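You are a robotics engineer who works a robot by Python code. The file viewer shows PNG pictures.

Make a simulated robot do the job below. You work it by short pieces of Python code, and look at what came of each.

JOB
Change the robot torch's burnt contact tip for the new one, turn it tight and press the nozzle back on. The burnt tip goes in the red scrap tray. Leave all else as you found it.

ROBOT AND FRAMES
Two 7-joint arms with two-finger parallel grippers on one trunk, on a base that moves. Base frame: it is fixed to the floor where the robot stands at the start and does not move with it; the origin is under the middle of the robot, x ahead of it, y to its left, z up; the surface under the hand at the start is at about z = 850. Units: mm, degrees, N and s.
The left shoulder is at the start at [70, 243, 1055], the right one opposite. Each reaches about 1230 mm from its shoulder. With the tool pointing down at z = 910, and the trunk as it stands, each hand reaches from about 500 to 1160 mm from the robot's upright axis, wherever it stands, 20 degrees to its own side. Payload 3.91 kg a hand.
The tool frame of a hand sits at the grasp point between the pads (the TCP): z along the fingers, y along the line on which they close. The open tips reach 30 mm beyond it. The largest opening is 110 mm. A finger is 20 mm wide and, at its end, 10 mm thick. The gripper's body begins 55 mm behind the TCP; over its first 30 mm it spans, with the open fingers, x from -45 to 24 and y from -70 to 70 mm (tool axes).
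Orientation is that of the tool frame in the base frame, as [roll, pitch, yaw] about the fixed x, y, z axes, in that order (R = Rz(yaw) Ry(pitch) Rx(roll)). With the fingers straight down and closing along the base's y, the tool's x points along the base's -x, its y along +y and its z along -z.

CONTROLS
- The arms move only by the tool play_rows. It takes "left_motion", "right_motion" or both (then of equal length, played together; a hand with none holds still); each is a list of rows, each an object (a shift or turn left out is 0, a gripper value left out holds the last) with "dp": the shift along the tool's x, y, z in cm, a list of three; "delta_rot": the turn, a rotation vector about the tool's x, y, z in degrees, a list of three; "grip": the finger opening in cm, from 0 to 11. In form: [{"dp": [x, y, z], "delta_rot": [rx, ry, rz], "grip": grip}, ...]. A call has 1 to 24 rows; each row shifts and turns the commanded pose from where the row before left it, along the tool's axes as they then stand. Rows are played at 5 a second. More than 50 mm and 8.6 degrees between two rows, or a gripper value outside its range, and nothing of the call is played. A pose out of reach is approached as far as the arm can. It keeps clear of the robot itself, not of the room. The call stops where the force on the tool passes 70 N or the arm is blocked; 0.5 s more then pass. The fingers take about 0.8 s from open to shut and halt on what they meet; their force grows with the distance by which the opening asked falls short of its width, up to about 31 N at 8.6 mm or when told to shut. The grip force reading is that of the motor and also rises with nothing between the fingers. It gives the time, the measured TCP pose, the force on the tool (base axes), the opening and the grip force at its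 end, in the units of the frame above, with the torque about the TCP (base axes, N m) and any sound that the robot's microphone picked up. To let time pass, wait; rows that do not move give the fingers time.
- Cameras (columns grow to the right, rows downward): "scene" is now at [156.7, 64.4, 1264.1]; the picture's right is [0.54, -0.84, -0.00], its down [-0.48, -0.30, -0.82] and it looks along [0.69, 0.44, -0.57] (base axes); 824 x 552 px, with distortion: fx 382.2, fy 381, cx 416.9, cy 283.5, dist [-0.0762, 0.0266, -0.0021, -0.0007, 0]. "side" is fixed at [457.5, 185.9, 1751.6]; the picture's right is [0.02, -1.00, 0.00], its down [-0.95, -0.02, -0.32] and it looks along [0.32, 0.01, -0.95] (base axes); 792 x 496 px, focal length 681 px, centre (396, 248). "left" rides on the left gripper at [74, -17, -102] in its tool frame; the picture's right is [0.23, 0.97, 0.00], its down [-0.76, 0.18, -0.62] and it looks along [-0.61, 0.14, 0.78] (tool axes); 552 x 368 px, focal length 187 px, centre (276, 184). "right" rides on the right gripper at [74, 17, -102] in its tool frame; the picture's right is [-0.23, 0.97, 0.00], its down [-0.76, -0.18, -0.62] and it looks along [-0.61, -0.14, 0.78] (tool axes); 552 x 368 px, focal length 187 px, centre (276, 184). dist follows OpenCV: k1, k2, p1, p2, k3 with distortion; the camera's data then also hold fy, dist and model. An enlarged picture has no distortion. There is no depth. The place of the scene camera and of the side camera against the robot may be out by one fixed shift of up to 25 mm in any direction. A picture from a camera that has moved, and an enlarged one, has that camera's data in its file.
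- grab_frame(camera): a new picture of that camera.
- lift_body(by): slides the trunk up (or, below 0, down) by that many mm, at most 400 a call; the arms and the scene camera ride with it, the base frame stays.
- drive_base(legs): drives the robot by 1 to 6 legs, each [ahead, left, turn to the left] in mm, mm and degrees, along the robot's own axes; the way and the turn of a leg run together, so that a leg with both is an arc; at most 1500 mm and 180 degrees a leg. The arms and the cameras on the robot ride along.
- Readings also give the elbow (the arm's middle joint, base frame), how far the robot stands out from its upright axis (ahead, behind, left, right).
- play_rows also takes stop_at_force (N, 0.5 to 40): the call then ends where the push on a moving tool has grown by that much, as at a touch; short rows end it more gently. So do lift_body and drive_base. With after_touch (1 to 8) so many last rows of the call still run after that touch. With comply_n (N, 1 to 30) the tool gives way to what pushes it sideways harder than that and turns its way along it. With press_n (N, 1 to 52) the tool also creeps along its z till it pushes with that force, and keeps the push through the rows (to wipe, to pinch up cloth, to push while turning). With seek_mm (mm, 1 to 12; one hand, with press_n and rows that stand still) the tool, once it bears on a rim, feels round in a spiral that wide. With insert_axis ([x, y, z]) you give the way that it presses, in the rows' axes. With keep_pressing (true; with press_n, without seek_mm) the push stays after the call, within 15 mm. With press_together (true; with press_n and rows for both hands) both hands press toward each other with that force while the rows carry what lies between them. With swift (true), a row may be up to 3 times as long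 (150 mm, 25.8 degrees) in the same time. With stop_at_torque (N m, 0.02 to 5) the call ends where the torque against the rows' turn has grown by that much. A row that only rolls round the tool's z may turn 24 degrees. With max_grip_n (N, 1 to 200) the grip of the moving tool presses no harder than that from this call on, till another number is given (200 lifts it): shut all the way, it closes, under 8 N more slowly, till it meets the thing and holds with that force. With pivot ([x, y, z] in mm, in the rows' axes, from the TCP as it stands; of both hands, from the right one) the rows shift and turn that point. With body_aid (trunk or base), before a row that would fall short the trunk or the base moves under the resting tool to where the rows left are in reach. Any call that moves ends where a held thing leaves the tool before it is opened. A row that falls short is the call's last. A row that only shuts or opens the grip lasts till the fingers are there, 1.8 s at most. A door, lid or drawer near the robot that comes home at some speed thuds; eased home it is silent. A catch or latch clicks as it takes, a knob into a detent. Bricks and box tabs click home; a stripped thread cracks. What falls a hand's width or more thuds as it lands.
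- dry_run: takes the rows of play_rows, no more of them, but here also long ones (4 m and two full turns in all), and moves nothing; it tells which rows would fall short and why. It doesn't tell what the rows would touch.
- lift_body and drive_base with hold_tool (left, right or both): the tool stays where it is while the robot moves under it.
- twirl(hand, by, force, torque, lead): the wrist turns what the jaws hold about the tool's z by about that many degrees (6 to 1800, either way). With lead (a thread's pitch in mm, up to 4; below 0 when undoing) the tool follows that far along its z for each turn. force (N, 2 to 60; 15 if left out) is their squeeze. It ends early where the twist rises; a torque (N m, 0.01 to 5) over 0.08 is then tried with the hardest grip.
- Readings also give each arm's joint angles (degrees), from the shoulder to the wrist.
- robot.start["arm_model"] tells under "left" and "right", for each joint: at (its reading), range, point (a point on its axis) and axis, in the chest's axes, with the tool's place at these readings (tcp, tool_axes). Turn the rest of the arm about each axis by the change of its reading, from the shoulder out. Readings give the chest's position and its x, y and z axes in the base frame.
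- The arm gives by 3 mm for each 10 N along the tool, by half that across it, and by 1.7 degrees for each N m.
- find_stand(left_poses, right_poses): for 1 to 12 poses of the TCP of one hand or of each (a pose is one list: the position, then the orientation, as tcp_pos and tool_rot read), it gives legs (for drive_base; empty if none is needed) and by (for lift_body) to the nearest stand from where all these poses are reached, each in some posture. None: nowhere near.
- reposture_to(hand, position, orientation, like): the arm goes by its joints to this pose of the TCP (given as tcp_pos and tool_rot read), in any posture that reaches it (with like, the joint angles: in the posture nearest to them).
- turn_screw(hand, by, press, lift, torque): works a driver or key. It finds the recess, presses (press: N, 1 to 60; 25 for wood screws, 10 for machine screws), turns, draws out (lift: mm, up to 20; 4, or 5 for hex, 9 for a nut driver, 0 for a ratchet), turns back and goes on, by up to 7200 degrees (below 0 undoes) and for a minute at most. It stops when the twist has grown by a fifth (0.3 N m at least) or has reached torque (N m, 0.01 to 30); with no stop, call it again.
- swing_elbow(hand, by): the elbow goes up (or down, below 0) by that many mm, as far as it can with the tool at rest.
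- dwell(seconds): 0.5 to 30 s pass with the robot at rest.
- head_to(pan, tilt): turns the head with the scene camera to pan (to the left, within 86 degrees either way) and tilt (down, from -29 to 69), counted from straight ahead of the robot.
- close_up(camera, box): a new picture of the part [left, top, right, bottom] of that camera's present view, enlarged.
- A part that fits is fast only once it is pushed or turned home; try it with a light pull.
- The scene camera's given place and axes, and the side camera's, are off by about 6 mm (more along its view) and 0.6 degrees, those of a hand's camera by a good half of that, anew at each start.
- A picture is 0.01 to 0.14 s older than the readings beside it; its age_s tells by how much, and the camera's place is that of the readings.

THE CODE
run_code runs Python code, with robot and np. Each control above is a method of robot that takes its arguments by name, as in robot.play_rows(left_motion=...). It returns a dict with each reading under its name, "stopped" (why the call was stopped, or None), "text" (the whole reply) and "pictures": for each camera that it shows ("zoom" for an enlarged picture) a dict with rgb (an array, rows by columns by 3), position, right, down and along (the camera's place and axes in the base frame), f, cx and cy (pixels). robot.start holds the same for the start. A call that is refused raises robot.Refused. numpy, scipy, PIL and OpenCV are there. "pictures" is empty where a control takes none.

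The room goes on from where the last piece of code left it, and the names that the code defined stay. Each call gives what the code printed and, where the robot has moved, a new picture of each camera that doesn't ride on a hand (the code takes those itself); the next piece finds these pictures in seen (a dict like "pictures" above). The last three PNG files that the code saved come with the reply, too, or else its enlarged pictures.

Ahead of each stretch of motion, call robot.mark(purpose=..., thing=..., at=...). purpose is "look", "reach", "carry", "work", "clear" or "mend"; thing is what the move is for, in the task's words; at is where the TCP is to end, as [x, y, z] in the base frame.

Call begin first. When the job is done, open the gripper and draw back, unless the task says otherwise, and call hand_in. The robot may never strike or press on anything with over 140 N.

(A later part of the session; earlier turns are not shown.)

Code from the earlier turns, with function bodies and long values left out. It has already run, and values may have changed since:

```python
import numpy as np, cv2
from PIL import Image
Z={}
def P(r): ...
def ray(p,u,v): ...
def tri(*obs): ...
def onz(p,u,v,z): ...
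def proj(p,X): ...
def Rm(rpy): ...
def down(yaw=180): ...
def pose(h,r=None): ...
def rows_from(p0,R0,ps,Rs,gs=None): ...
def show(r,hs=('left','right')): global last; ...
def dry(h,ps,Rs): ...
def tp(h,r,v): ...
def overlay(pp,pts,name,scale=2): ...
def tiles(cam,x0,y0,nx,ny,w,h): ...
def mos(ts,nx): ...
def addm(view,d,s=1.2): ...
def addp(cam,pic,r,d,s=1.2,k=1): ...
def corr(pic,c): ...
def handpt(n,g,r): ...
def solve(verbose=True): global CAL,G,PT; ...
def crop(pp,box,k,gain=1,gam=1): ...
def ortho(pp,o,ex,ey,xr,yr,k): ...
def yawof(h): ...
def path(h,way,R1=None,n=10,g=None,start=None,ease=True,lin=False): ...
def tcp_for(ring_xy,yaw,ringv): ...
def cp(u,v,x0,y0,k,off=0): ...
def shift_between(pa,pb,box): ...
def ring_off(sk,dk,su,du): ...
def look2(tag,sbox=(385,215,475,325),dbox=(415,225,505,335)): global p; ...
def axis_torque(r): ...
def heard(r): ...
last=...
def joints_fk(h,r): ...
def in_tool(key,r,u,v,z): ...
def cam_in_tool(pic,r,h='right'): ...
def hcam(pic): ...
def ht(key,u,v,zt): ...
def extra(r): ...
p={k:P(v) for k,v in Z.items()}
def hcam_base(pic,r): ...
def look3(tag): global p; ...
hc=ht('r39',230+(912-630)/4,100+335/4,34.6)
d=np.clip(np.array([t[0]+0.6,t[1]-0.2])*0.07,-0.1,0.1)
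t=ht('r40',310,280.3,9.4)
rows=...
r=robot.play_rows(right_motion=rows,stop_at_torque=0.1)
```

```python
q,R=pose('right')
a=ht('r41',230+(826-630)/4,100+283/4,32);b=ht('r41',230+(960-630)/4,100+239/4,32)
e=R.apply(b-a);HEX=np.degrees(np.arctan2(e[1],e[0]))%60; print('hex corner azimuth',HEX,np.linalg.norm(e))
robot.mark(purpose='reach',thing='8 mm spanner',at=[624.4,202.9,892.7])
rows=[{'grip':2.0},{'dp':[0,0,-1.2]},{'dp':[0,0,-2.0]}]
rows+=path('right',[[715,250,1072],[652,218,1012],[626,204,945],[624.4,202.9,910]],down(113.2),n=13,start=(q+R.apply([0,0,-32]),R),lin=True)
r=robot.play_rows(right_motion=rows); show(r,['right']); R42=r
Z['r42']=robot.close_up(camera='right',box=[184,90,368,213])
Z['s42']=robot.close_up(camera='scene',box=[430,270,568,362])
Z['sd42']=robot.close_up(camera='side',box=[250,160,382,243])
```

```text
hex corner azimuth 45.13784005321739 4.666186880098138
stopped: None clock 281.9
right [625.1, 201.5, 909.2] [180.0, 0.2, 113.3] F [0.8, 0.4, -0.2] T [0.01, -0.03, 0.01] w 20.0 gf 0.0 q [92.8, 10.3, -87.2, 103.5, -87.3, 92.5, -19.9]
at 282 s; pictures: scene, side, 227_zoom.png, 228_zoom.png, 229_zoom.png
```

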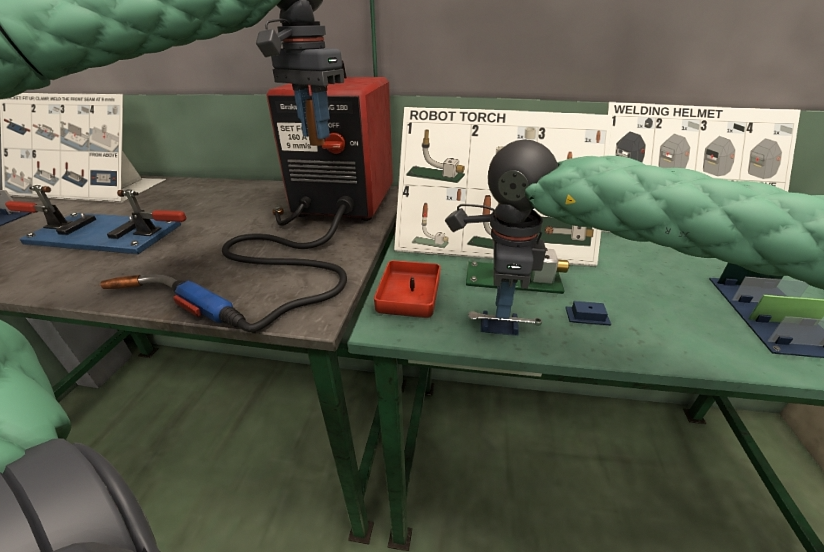

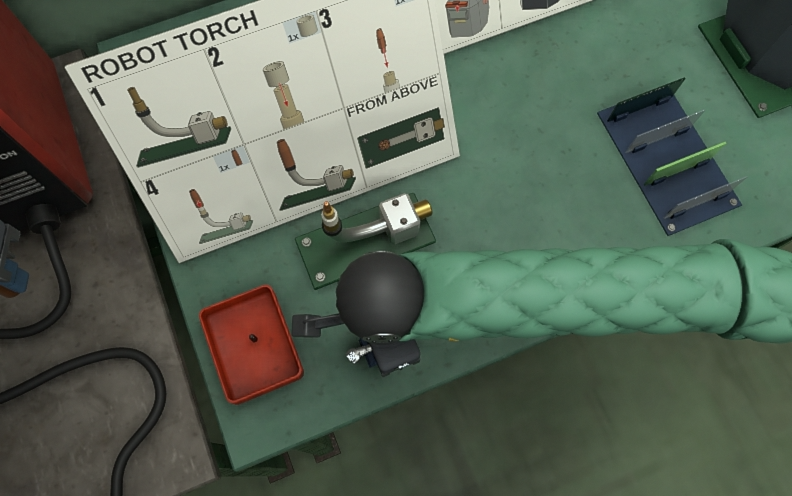

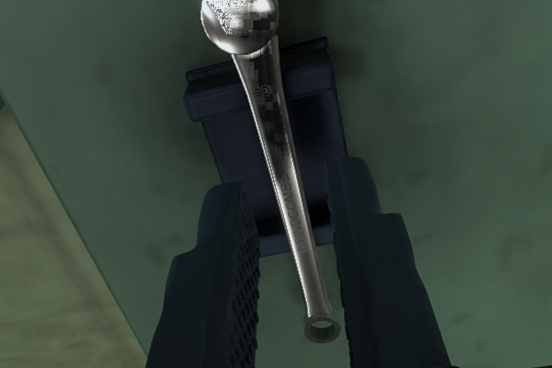

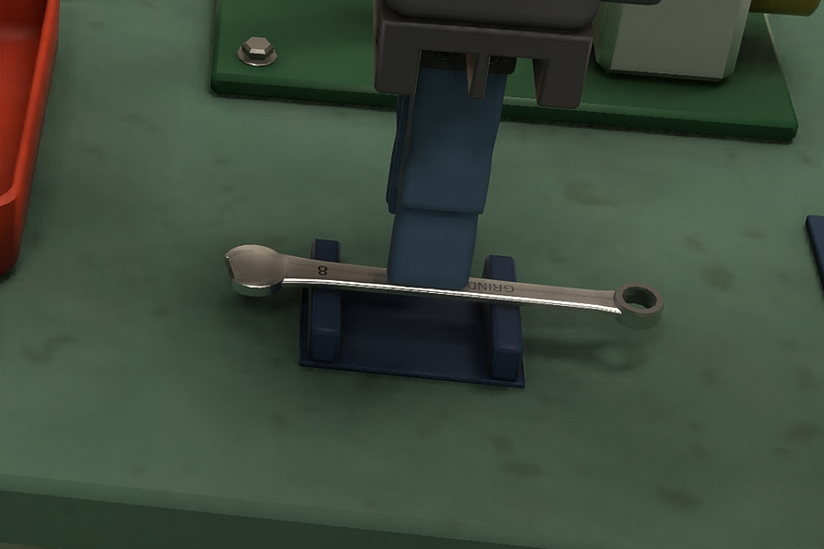

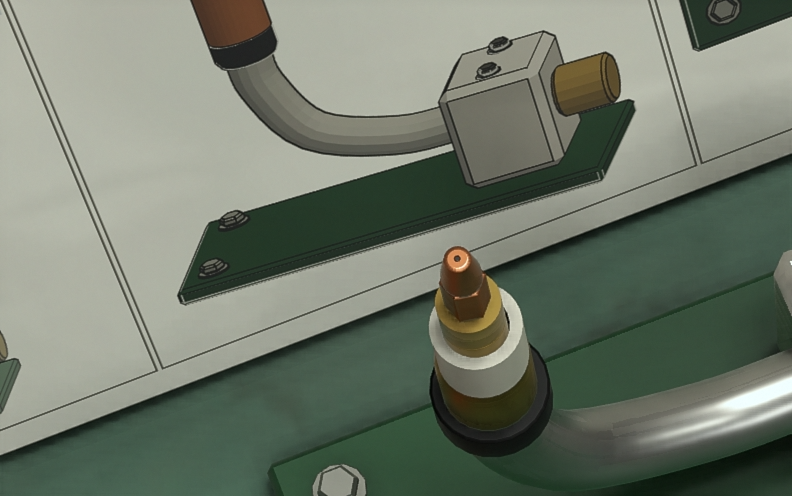

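```python
p={k:P(v) for k,v in Z.items()}
q,R=pose('right')
print('8 now',ht('r42',264,91,q[2]-866.5),'8 before',ht('r25',263.5,117,893.5-866.5),'ring',ht('r42',322.5,329.5,q[2]-868.5))
rows=path('right',[[624.3,202.6,892.5]],down(113.2),n=3,g=(2.0,1.6))+[{'grip':0},{},{}]
r=robot.play_rows(right_motion=rows); show(r,['right']); print(r.get('right_mean force')); R43=r
Z['r43']=robot.close_up(camera='right',box=[230,120,322,181])
Z['s43']=robot.close_up(camera='scene',box=[430,270,568,362])
p={k:P(v) for k,v in Z.items()}
Image.fromarray(np.hstack([p['r13']['rgb'],p['r43']['rgb']])).save('a.png');Image.fromarray(p['s43']['rgb']).save('b.png');Image.fromarray(crop(p['sd42'],(420,235,510,345),8,1.3,0.7)).save('c.png')
```

```text
8 now [24.7  -0.68 42.7 ] 8 before [24.19 -0.63 27.  ] ring [-58.58  -0.77  40.7 ]
stopped: None clock 283.6
right [625.2, 203.7, 893.1] [-180.0, -0.2, 113.2] F [0.5, -0.3, 0.7] T [0.04, 0.03, 0.02] w 7.9 gf 31.1 q [91.7, 10.2, -87.9, 103.6, -88.1, 91.6, -19.8]
[-0.36, 0.0, -0.23]
at 284 s; pictures: scene, side, a.png, b.png, c.png
```

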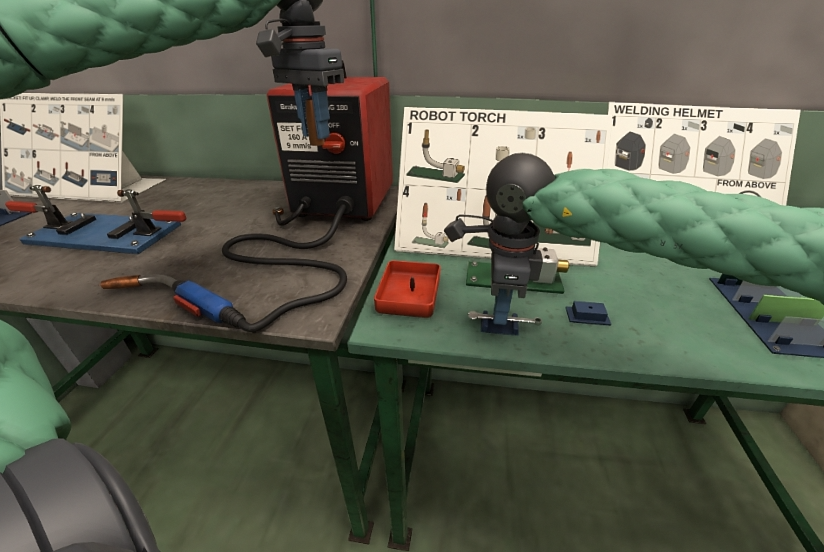

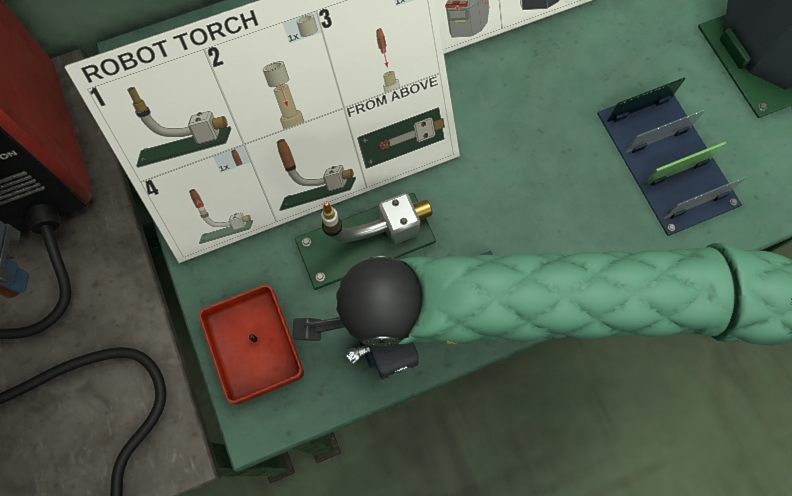

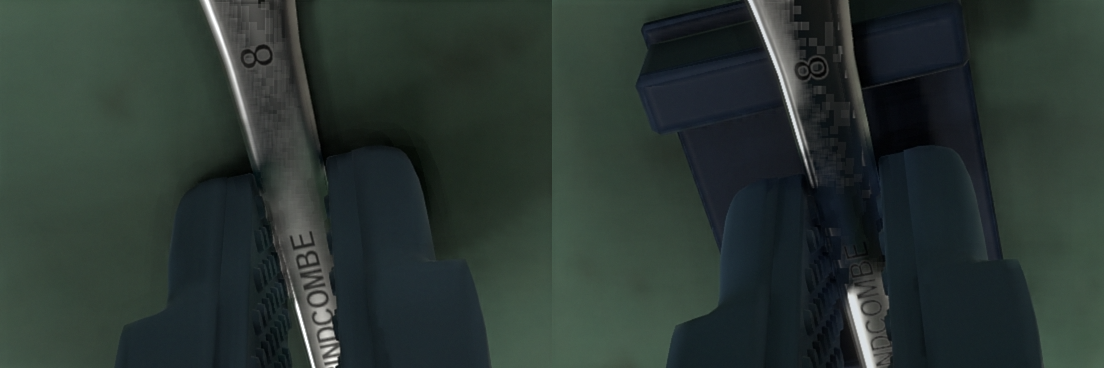

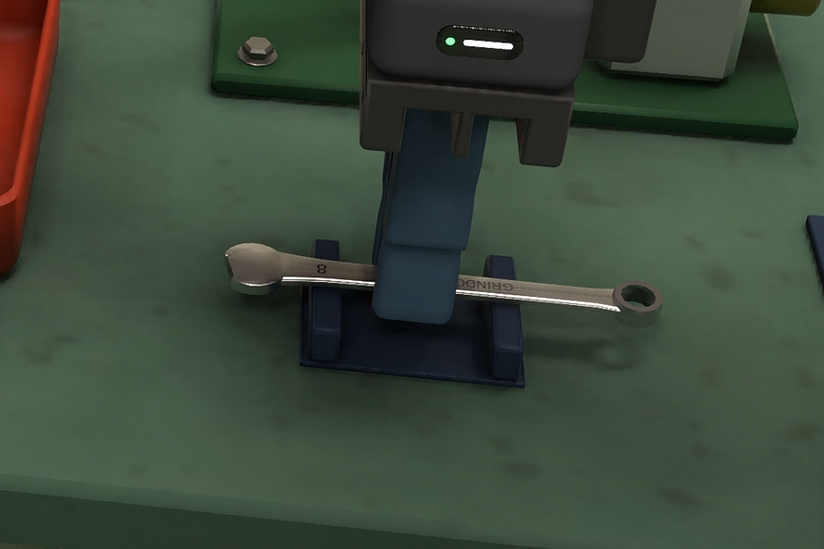

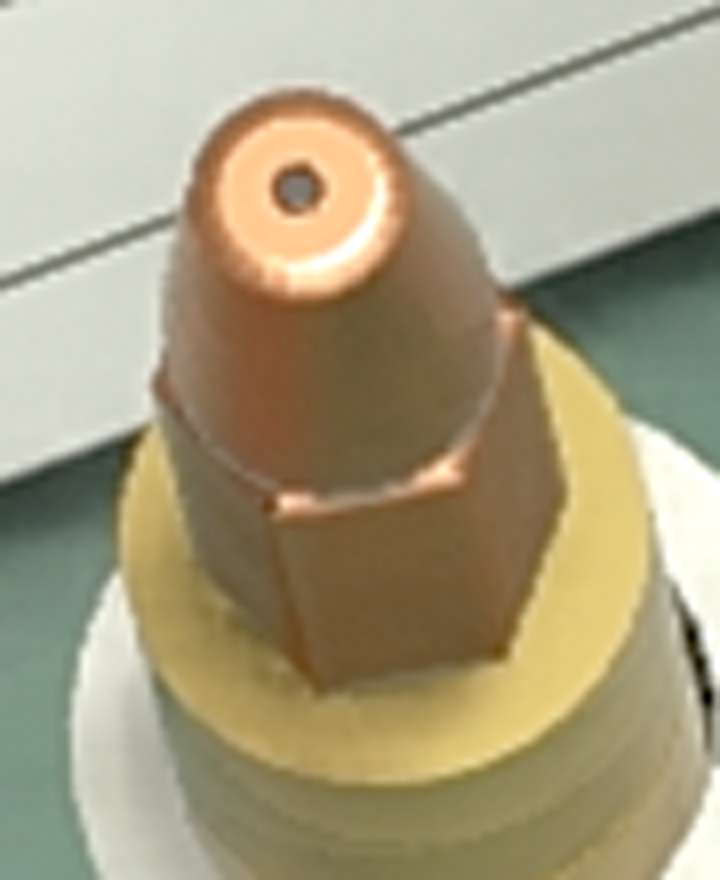

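```python
cd=corr(p['sd42'],CAL['side'])
cs_=[onz(cd,*cp(u,v,420,235,8),1003.9) for u,v in[(195,565),(322,697),(506,659),(567,503)]]
ctr=(cs_[0]+cs_[3])/2;az=[np.degrees(np.arctan2(*(c-ctr)[[1,0]]))%60 for c in cs_];print(ctr,np.round(az,1))
HEX=(np.mean(az)+45.1)/2; Y2=HEX+30-0.3; print(Y2)
RING=np.array([-60.0,1.5,24.0]); T2=tcp_for([752.5,269.0],Y2,RING); print(T2)
robot.mark(purpose='carry',thing='8 mm spanner',at=[*T2,1038])
q,R=pose('right')
rows=path('right',[[q[0]+1,q[1]+1,920],[648,232,1010],[705,300,1070],[757,324,1070],[*T2,1061]],down(Y2),n=13)
r=robot.play_rows(right_motion=rows); show(r,['right']); R44=r
look2('44',(395,180,485,290),(405,185,495,295))
```

```text
[ 752.45  269.3  1003.9 ] [41.9 44.2 46.3 41.9]
74.05081429890471
[767.54482495 327.10252355]
stopped: None clock 286.8
right [767.7, 325.7, 1061.5] [179.9, -0.1, 73.9] F [0.8, -0.2, 0.1] T [0.02, 0.01, 0.02] w 7.9 gf 31.0 q [102.4, -6.3, -83.5, 66.8, -80.9, 98.9, 0.6]
at 287 s; pictures: scene, side, b.png, a.png
```

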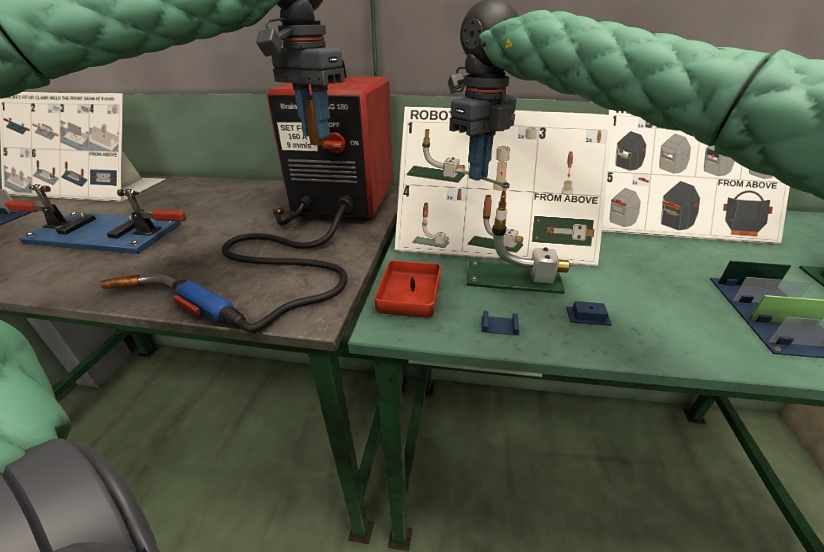

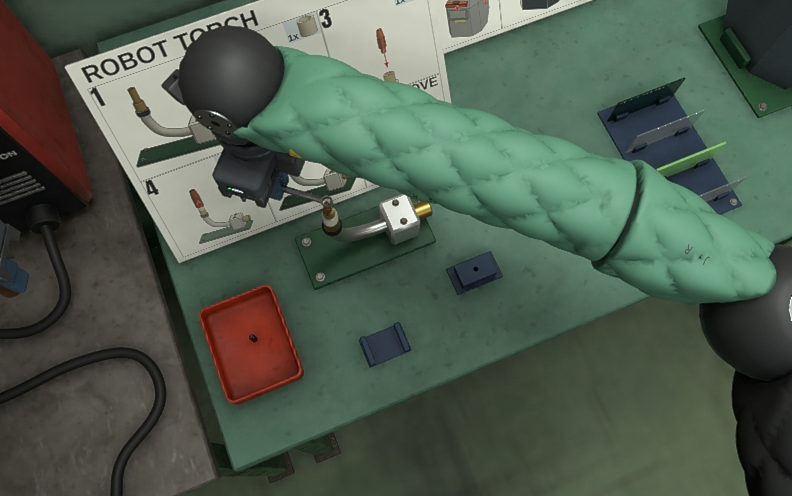

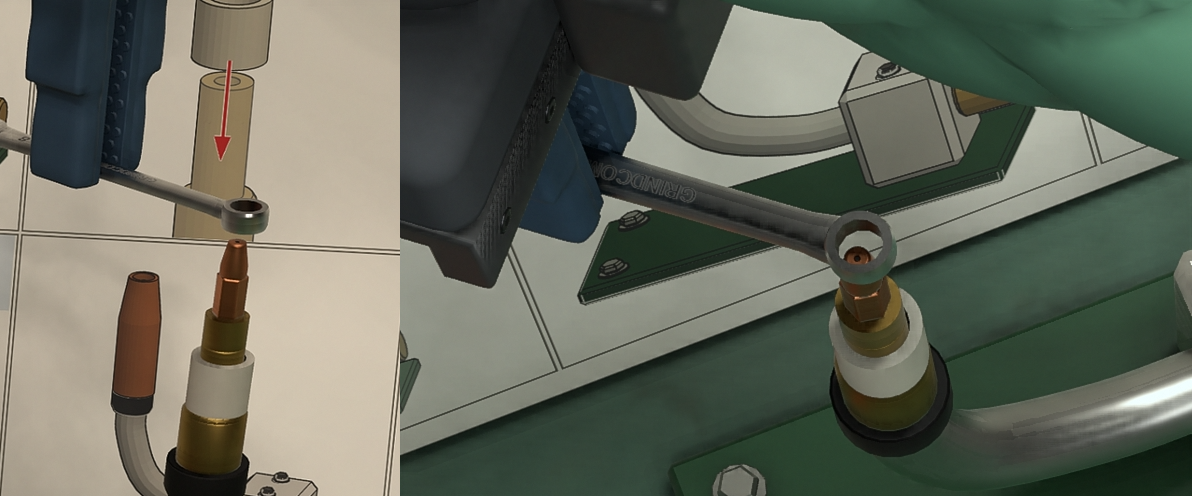

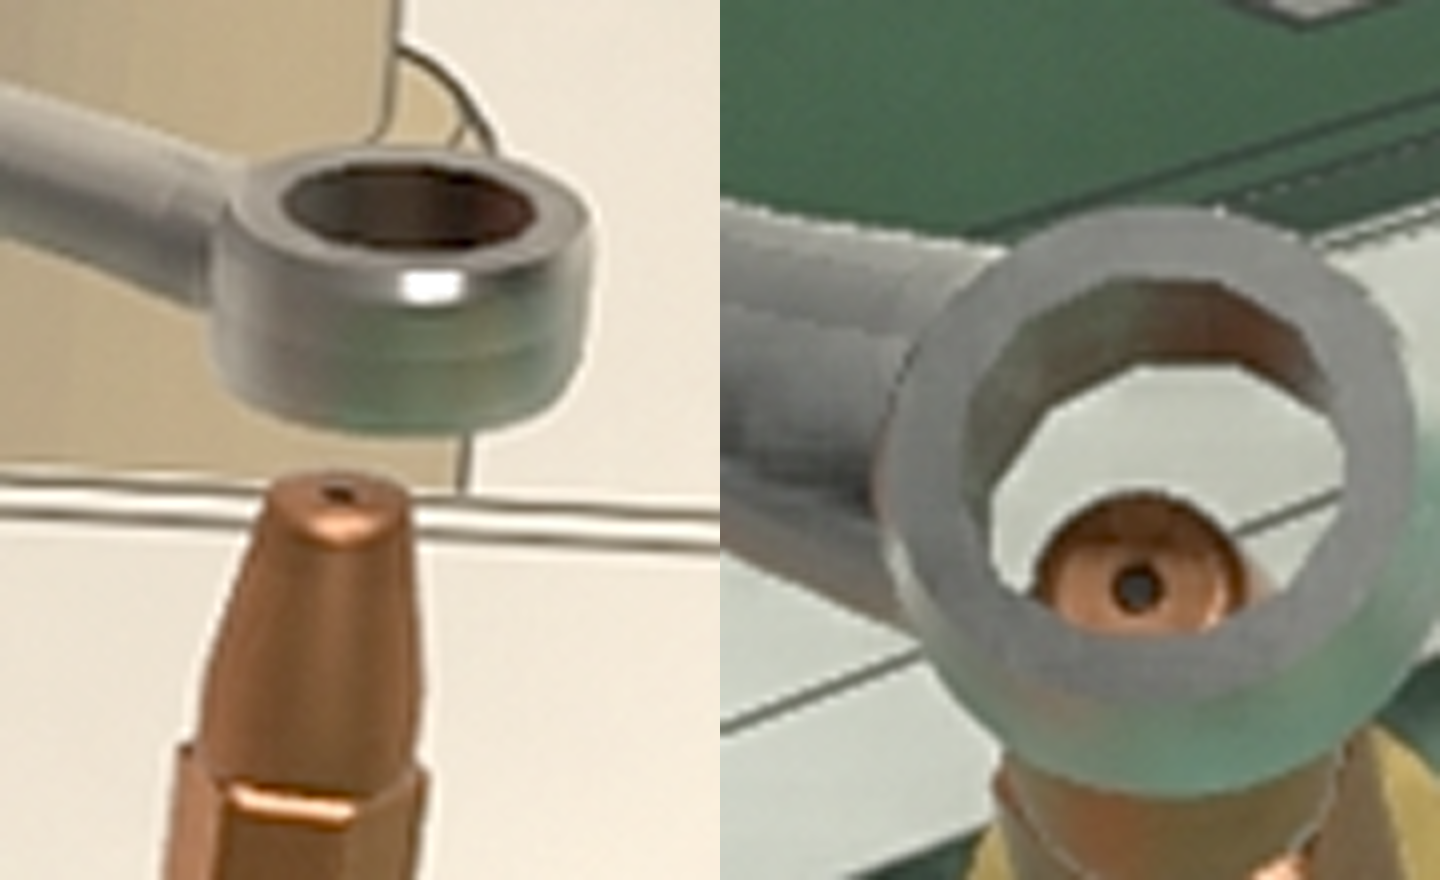

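```python
cs=corr(p['s44'],CAL['scene']);cd=corr(p['sd44'],CAL['side'])
rg=tri((cs,*cp(411,208,395,180,8)),(cd,*cp(1153,456,405,185,8,720)))
bt=tri((cs,*cp(339,494,395,180,8)),(cd,*cp(1137,587,405,185,8,720)))
off=rg[0]-bt[0]; q,R=pose('right'); print(rg,bt,off,R.inv().apply(rg[0]-q))
robot.mark(purpose='work',thing='new contact tip',at=[q[0]-off[0],q[1]-off[1],1038])
c=-off*np.array([0.8,0.7,0])
ps=[q+c*0.6+[0,0,-2],q+c+[0,0,-4.5],q+c+[0,0,-6.5],q+c+[0,0,-8]]
r=robot.play_rows(right_motion=rows_from(q,R,ps,[R]*4),stop_at_force=2.5); show(r,['right']); R45=r
look2('45',(390,205,480,315),(410,210,500,320))
```

```text
(array([ 751.2,  267.5, 1037.6]), [0.1, 0.1]) (array([ 752.5,  269.1, 1026.3]), [0.0, 0.0]) [-1.3 -1.6 11.3] [-60.53465976   0.24532733  23.7948478 ]
stopped: None clock 287.9
right [768.2, 326.1, 1052.5] [180.0, 0.0, 73.9] F [0.3, 0.4, -0.5] T [0.0, -0.01, 0.01] w 7.9 gf 31.2 q [102.0, -6.4, -83.8, 66.8, -81.1, 98.5, 0.6]
at 288 s; pictures: scene, side, b.png, a.png
```

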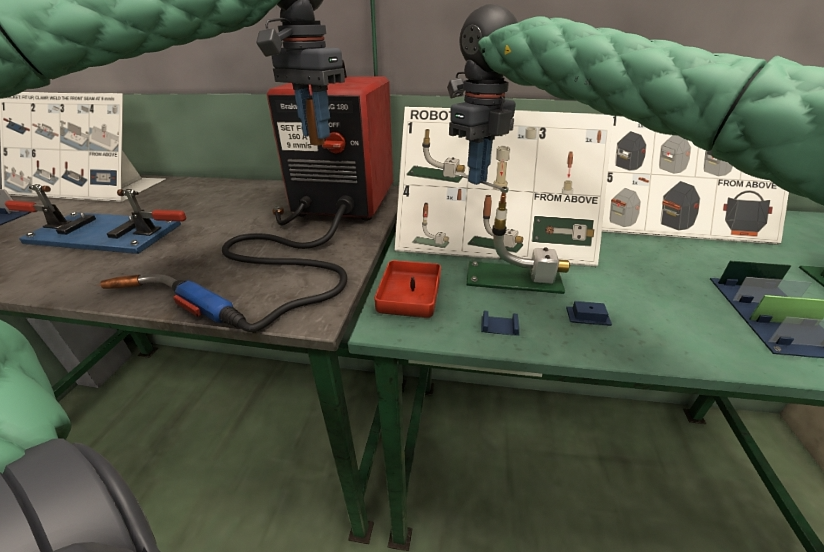

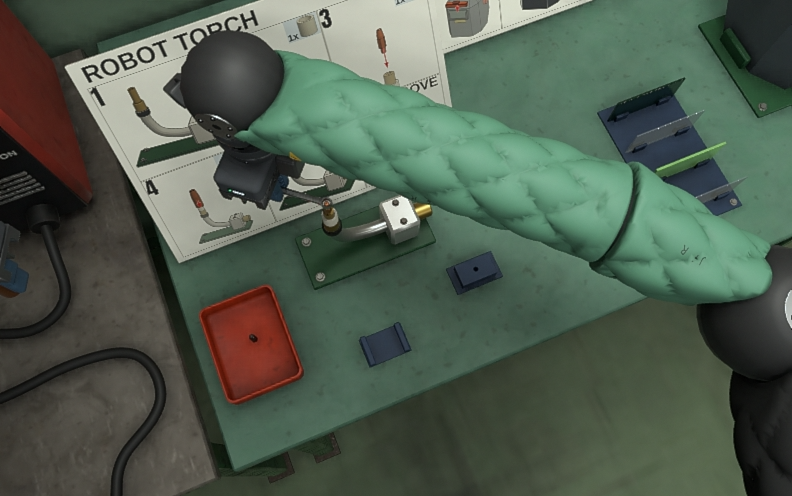

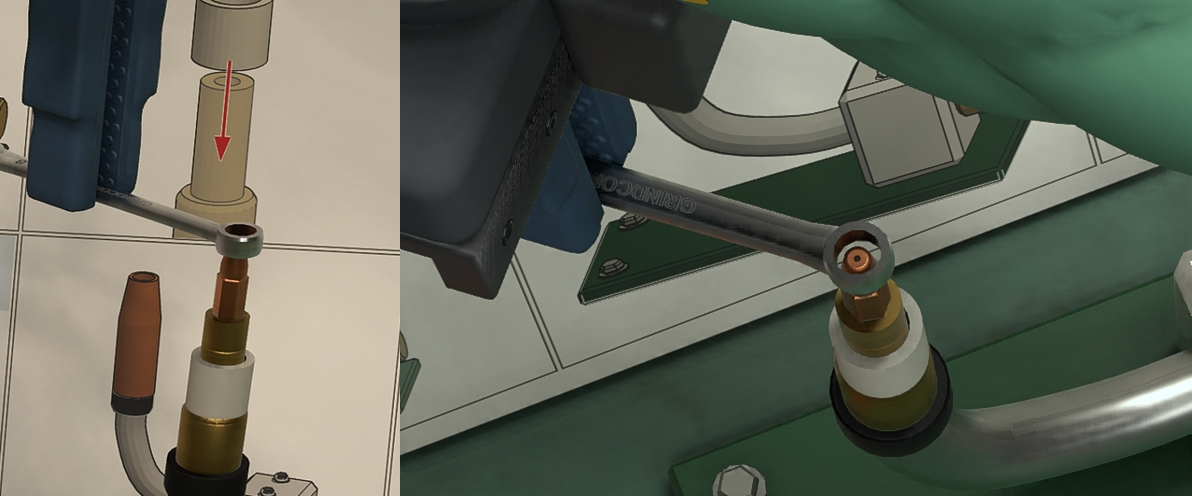

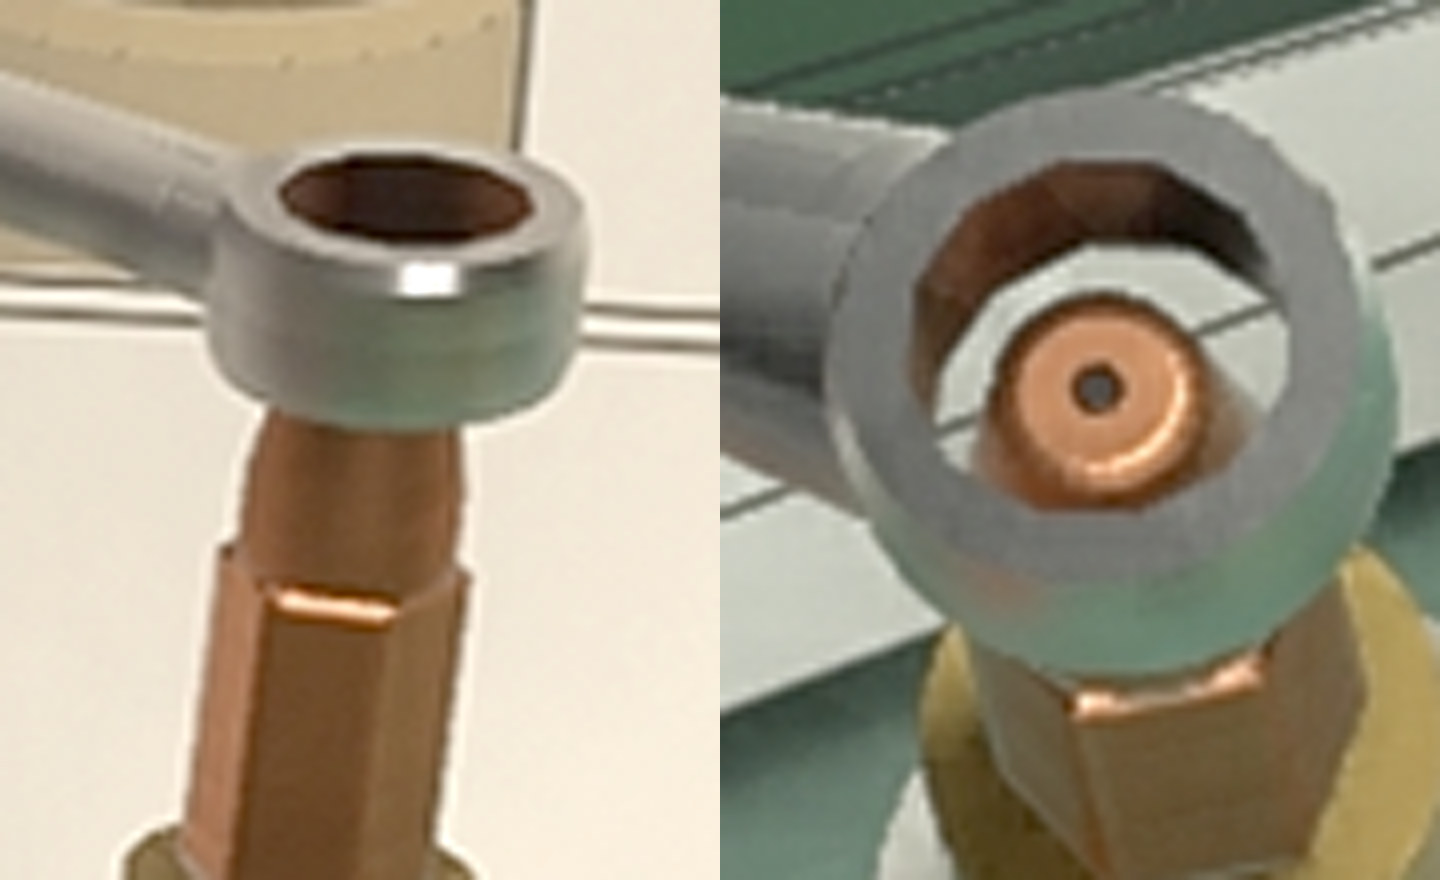

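```python
sh,_=shift_between(p['s44'],p['s45'],(360,340,470,515))
rg=tri((cs,*(np.array(cp(406,199,390,205,8))-sh)),(corr(p['sd45'],CAL['side']),*cp(1099,337,410,210,8,720)))
off=rg[0]-bt[0]; print(sh,rg,off)
q,R=pose('right')
c=-off*np.array([1,1,0])
rows=rows_from(q,R,[q+c+[0,0,-1.5],q+c+[0,0,-3]],[R]*2)+[{}]*17
r=robot.play_rows(right_motion=rows,press_n=2); show(r,['right']); print(r.get('right_mean force'),extra(r)); R46=r
look2('46',(385,230,475,340),(420,245,510,355))
```

```text
[0.07332768 0.0994966 ] (array([ 752.3,  268.6, 1030. ]), [0.1, 0.1]) [-0.2 -0.5  3.7]
stopped: None clock 291.9
right [768.9, 326.9, 1037.1] [179.9, 0.0, 74.0] F [1.0, 0.0, 0.6] T [-0.02, -0.01, 0.05] w 7.9 gf 30.9 q [101.2, -6.3, -84.4, 67.4, -81.7, 97.7, 0.8]
[0.06, -0.58, 0.0] ["right joints allow a turn about the tool's z of: [170.0, -170.0]"]
at 292 s; pictures: scene, side, b.png, a.png
```

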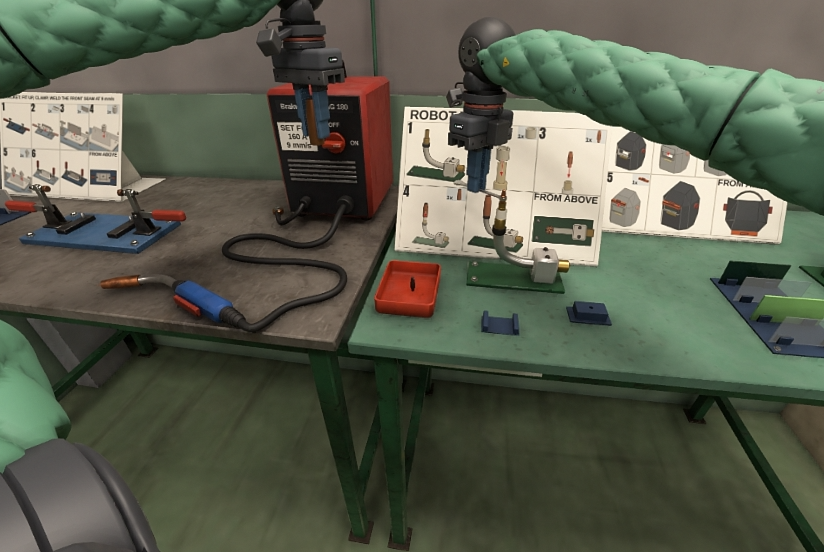

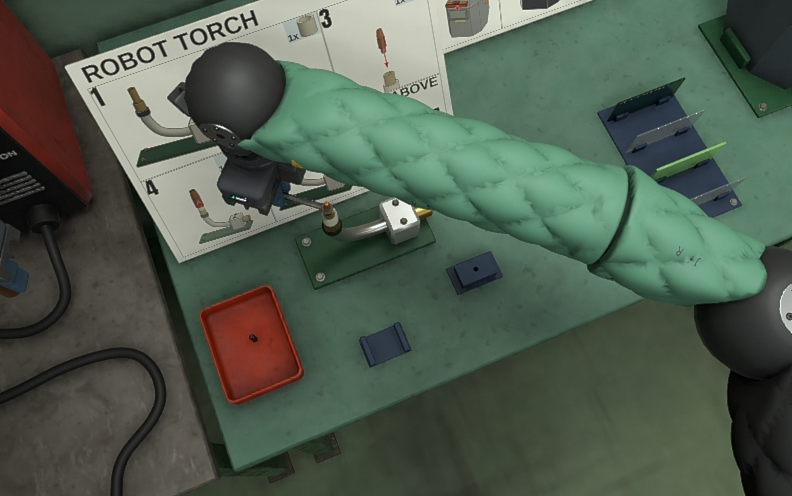

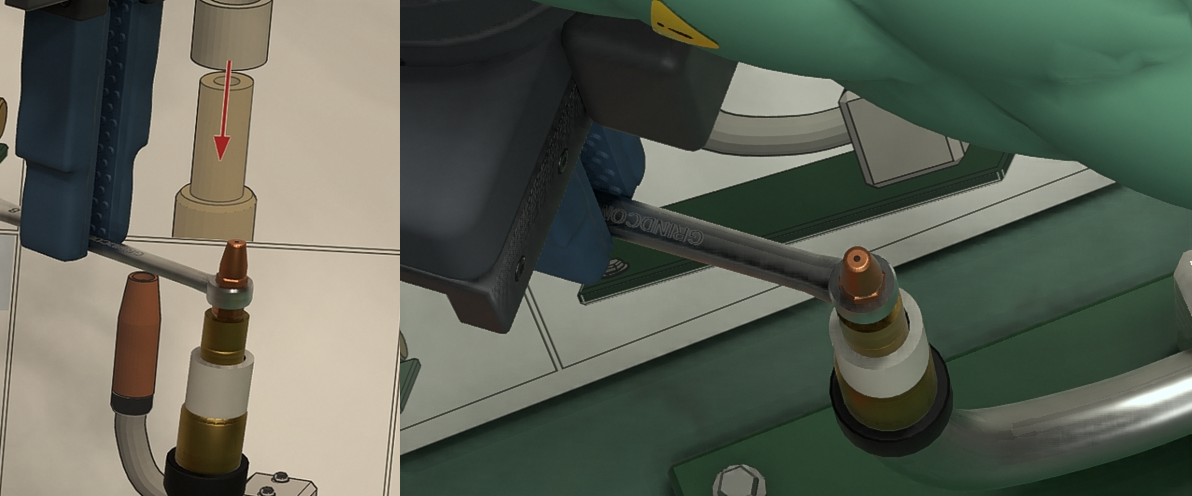

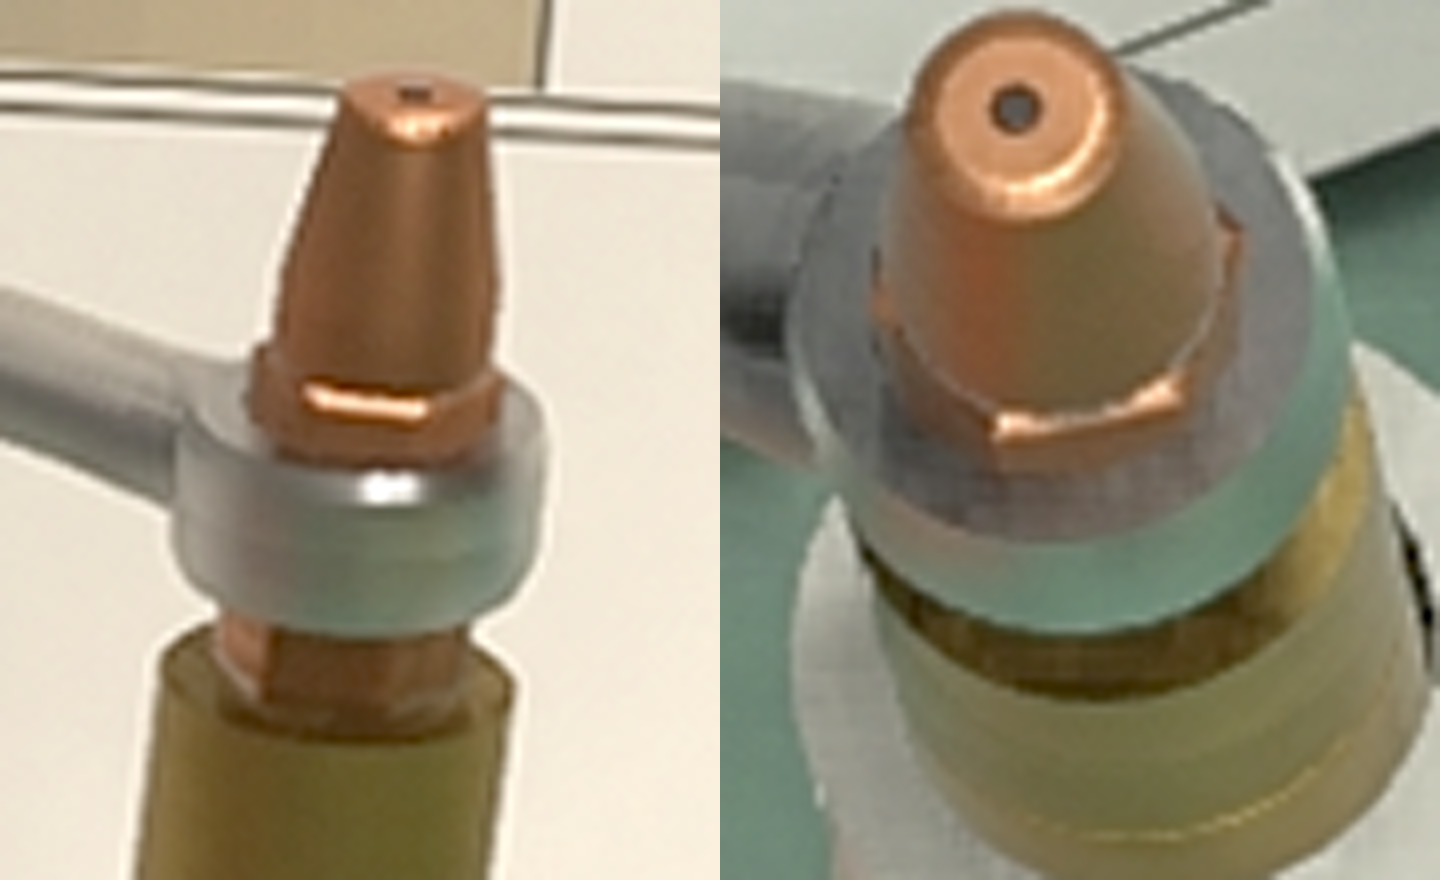

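```python
PIV=[-60.2,0.3,27]
robot.mark(purpose='work',thing='new contact tip',at=[*tcp_for([752.6,269.1],48,np.array(PIV)),1037])
log=[]
def tstep(deg,n=2):
    global last
    r=robot.play_rows(right_motion=[{'delta_rot':[0,0,deg/n]}]*n,pivot=PIV); last=r
    T,F=axis_torque(r); log.append((yawof('right'),T))
    print(round(yawof('right'),1),'T',round(T,2),'F',F.round(1),r['right_torque'],'w',r['right_width'],r['stopped'],heard(r),r['clock'])
    return r,T,F
r,T,F=tstep(6,3)
for i in range(8):
    if r['stopped'] or T>0.4 or heard(r) or np.abs(F).max()>12: break
    r,T,F=tstep(3)
R47=r; look2('47',(385,230,475,340),(420,245,510,355))
```

```text
67.9 T 0.03 F [-2.9  0.2  0.5] [-0.02, 0.04, 0.04] w 7.9 None [] 292.8
65.0 T 0.2 F [-1.3 -2.1  0.7] [0.06, 0.07, 0.07] w 7.9 None [] 293.6
62.0 T 0.29 F [-0.5 -1.6  0.3] [0.05, 0.04, 0.2] w 7.9 None [] 294.3
58.9 T 0.27 F [ 0.3 -0.5  0.2] [0.07, 0.01, 0.24] w 7.9 None [] 294.9
56.0 T 0.28 F [-1.8 -1.7  1.4] [0.06, 0.08, 0.18] w 7.9 None [] 295.7
52.8 T 0.36 F [-3.7 -3.4  0.6] [0.1, 0.1, 0.15] w 7.9 None [] 296.4
49.9 T 0.42 F [-0.4 -5.  -0.1] [0.06, 0.06, 0.12] w 7.9 None [] 297.0
at 297 s; pictures: scene, side, b.png, a.png
```

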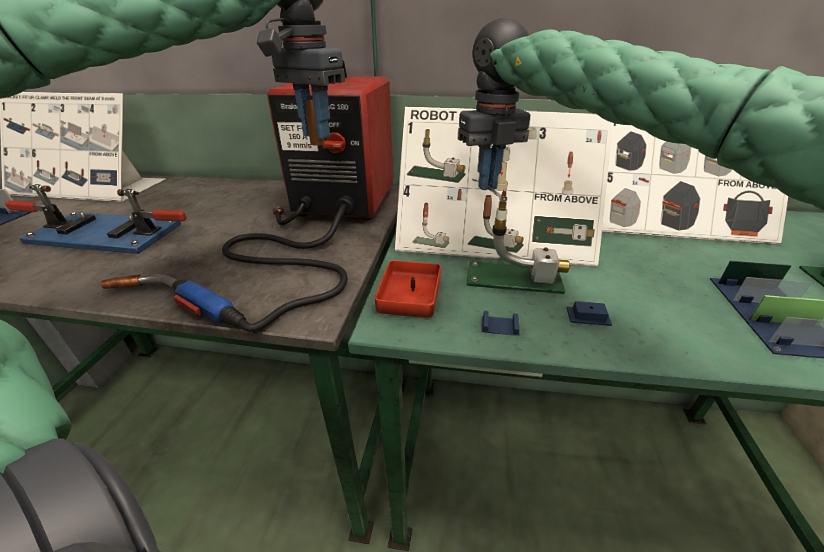

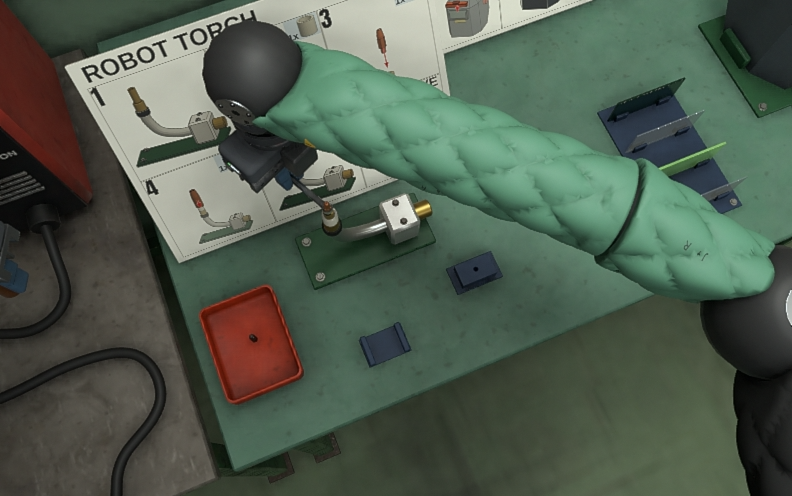

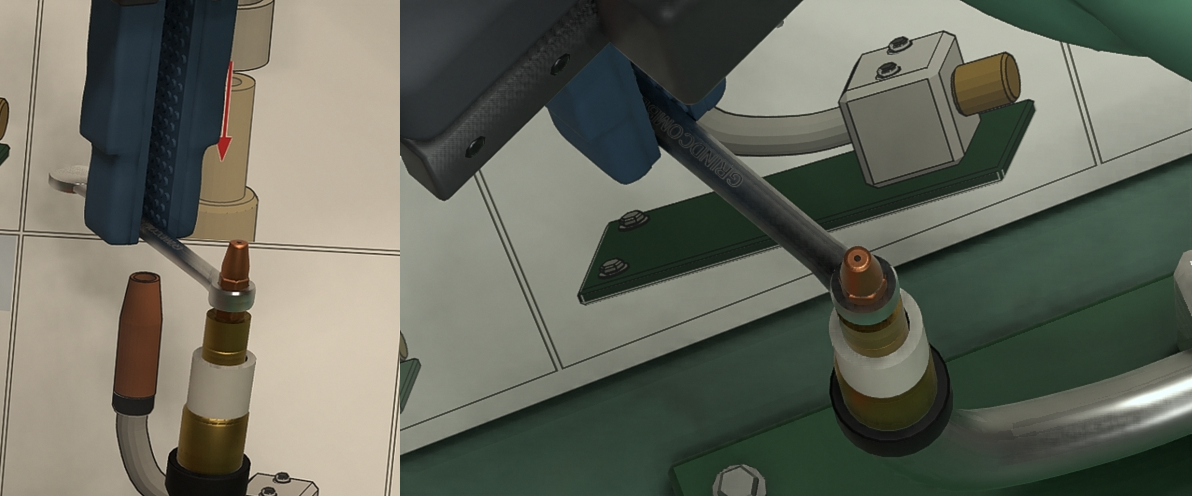

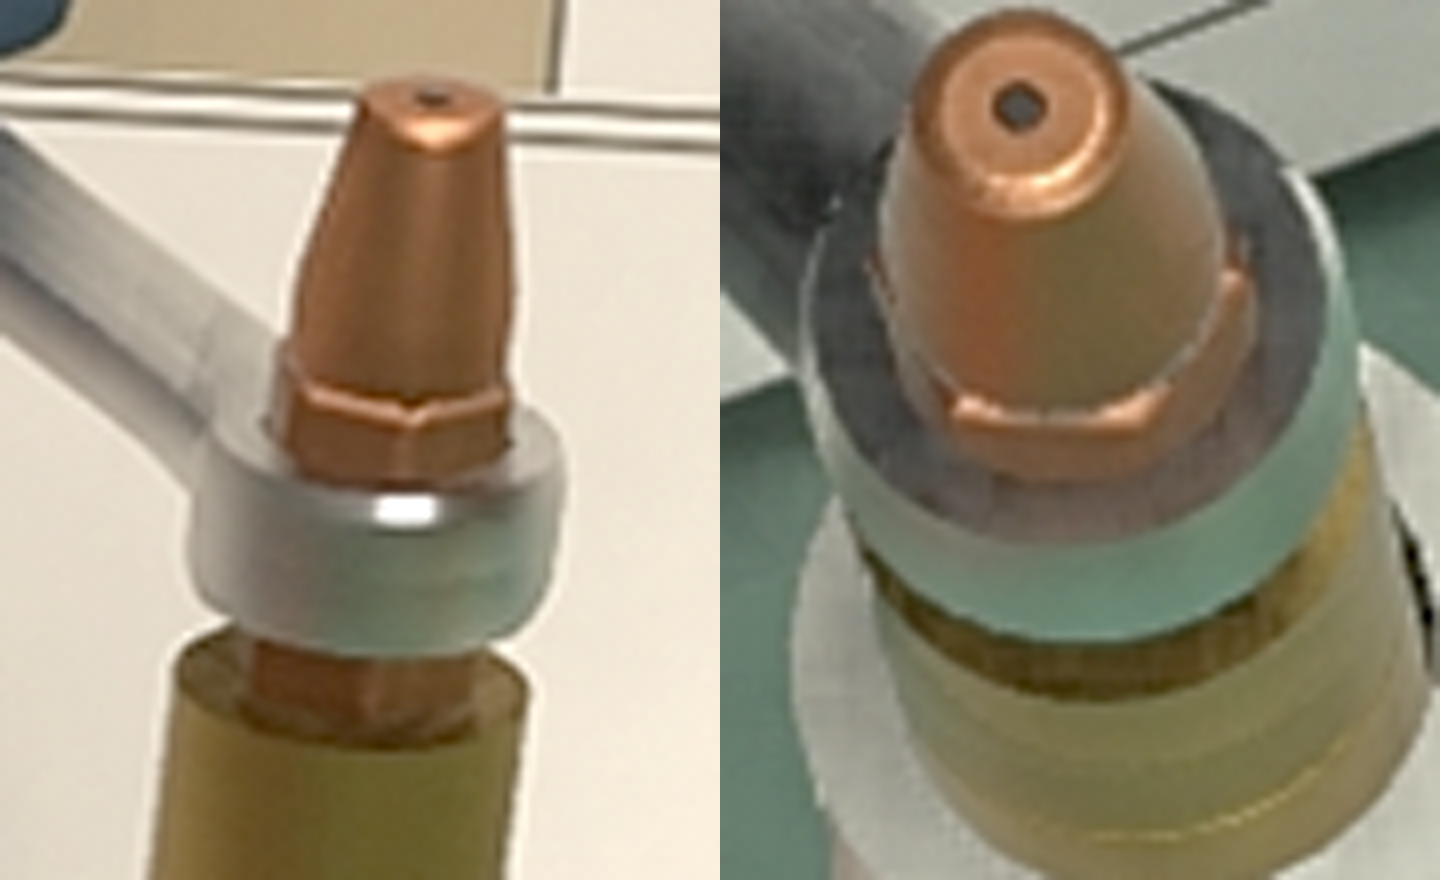

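```python
for i in range(5):
    r,T,F=tstep(3)
    if r['stopped'] or T>0.56 or heard(r) or np.abs(F).max()>14: break
R48=r; look2('48',(385,230,475,340),(420,245,510,355))
```

```text
46.7 T 0.44 F [-2.9 -4.5  1.1] [-0.01, 0.21, 0.17] w 7.9 None [] 297.7
44.0 T 0.56 F [-1.9 -5.   0.5] [0.09, 0.06, 0.26] w 7.9 None [] 298.4
at 298 s; pictures: scene, side, b.png, a.png
```

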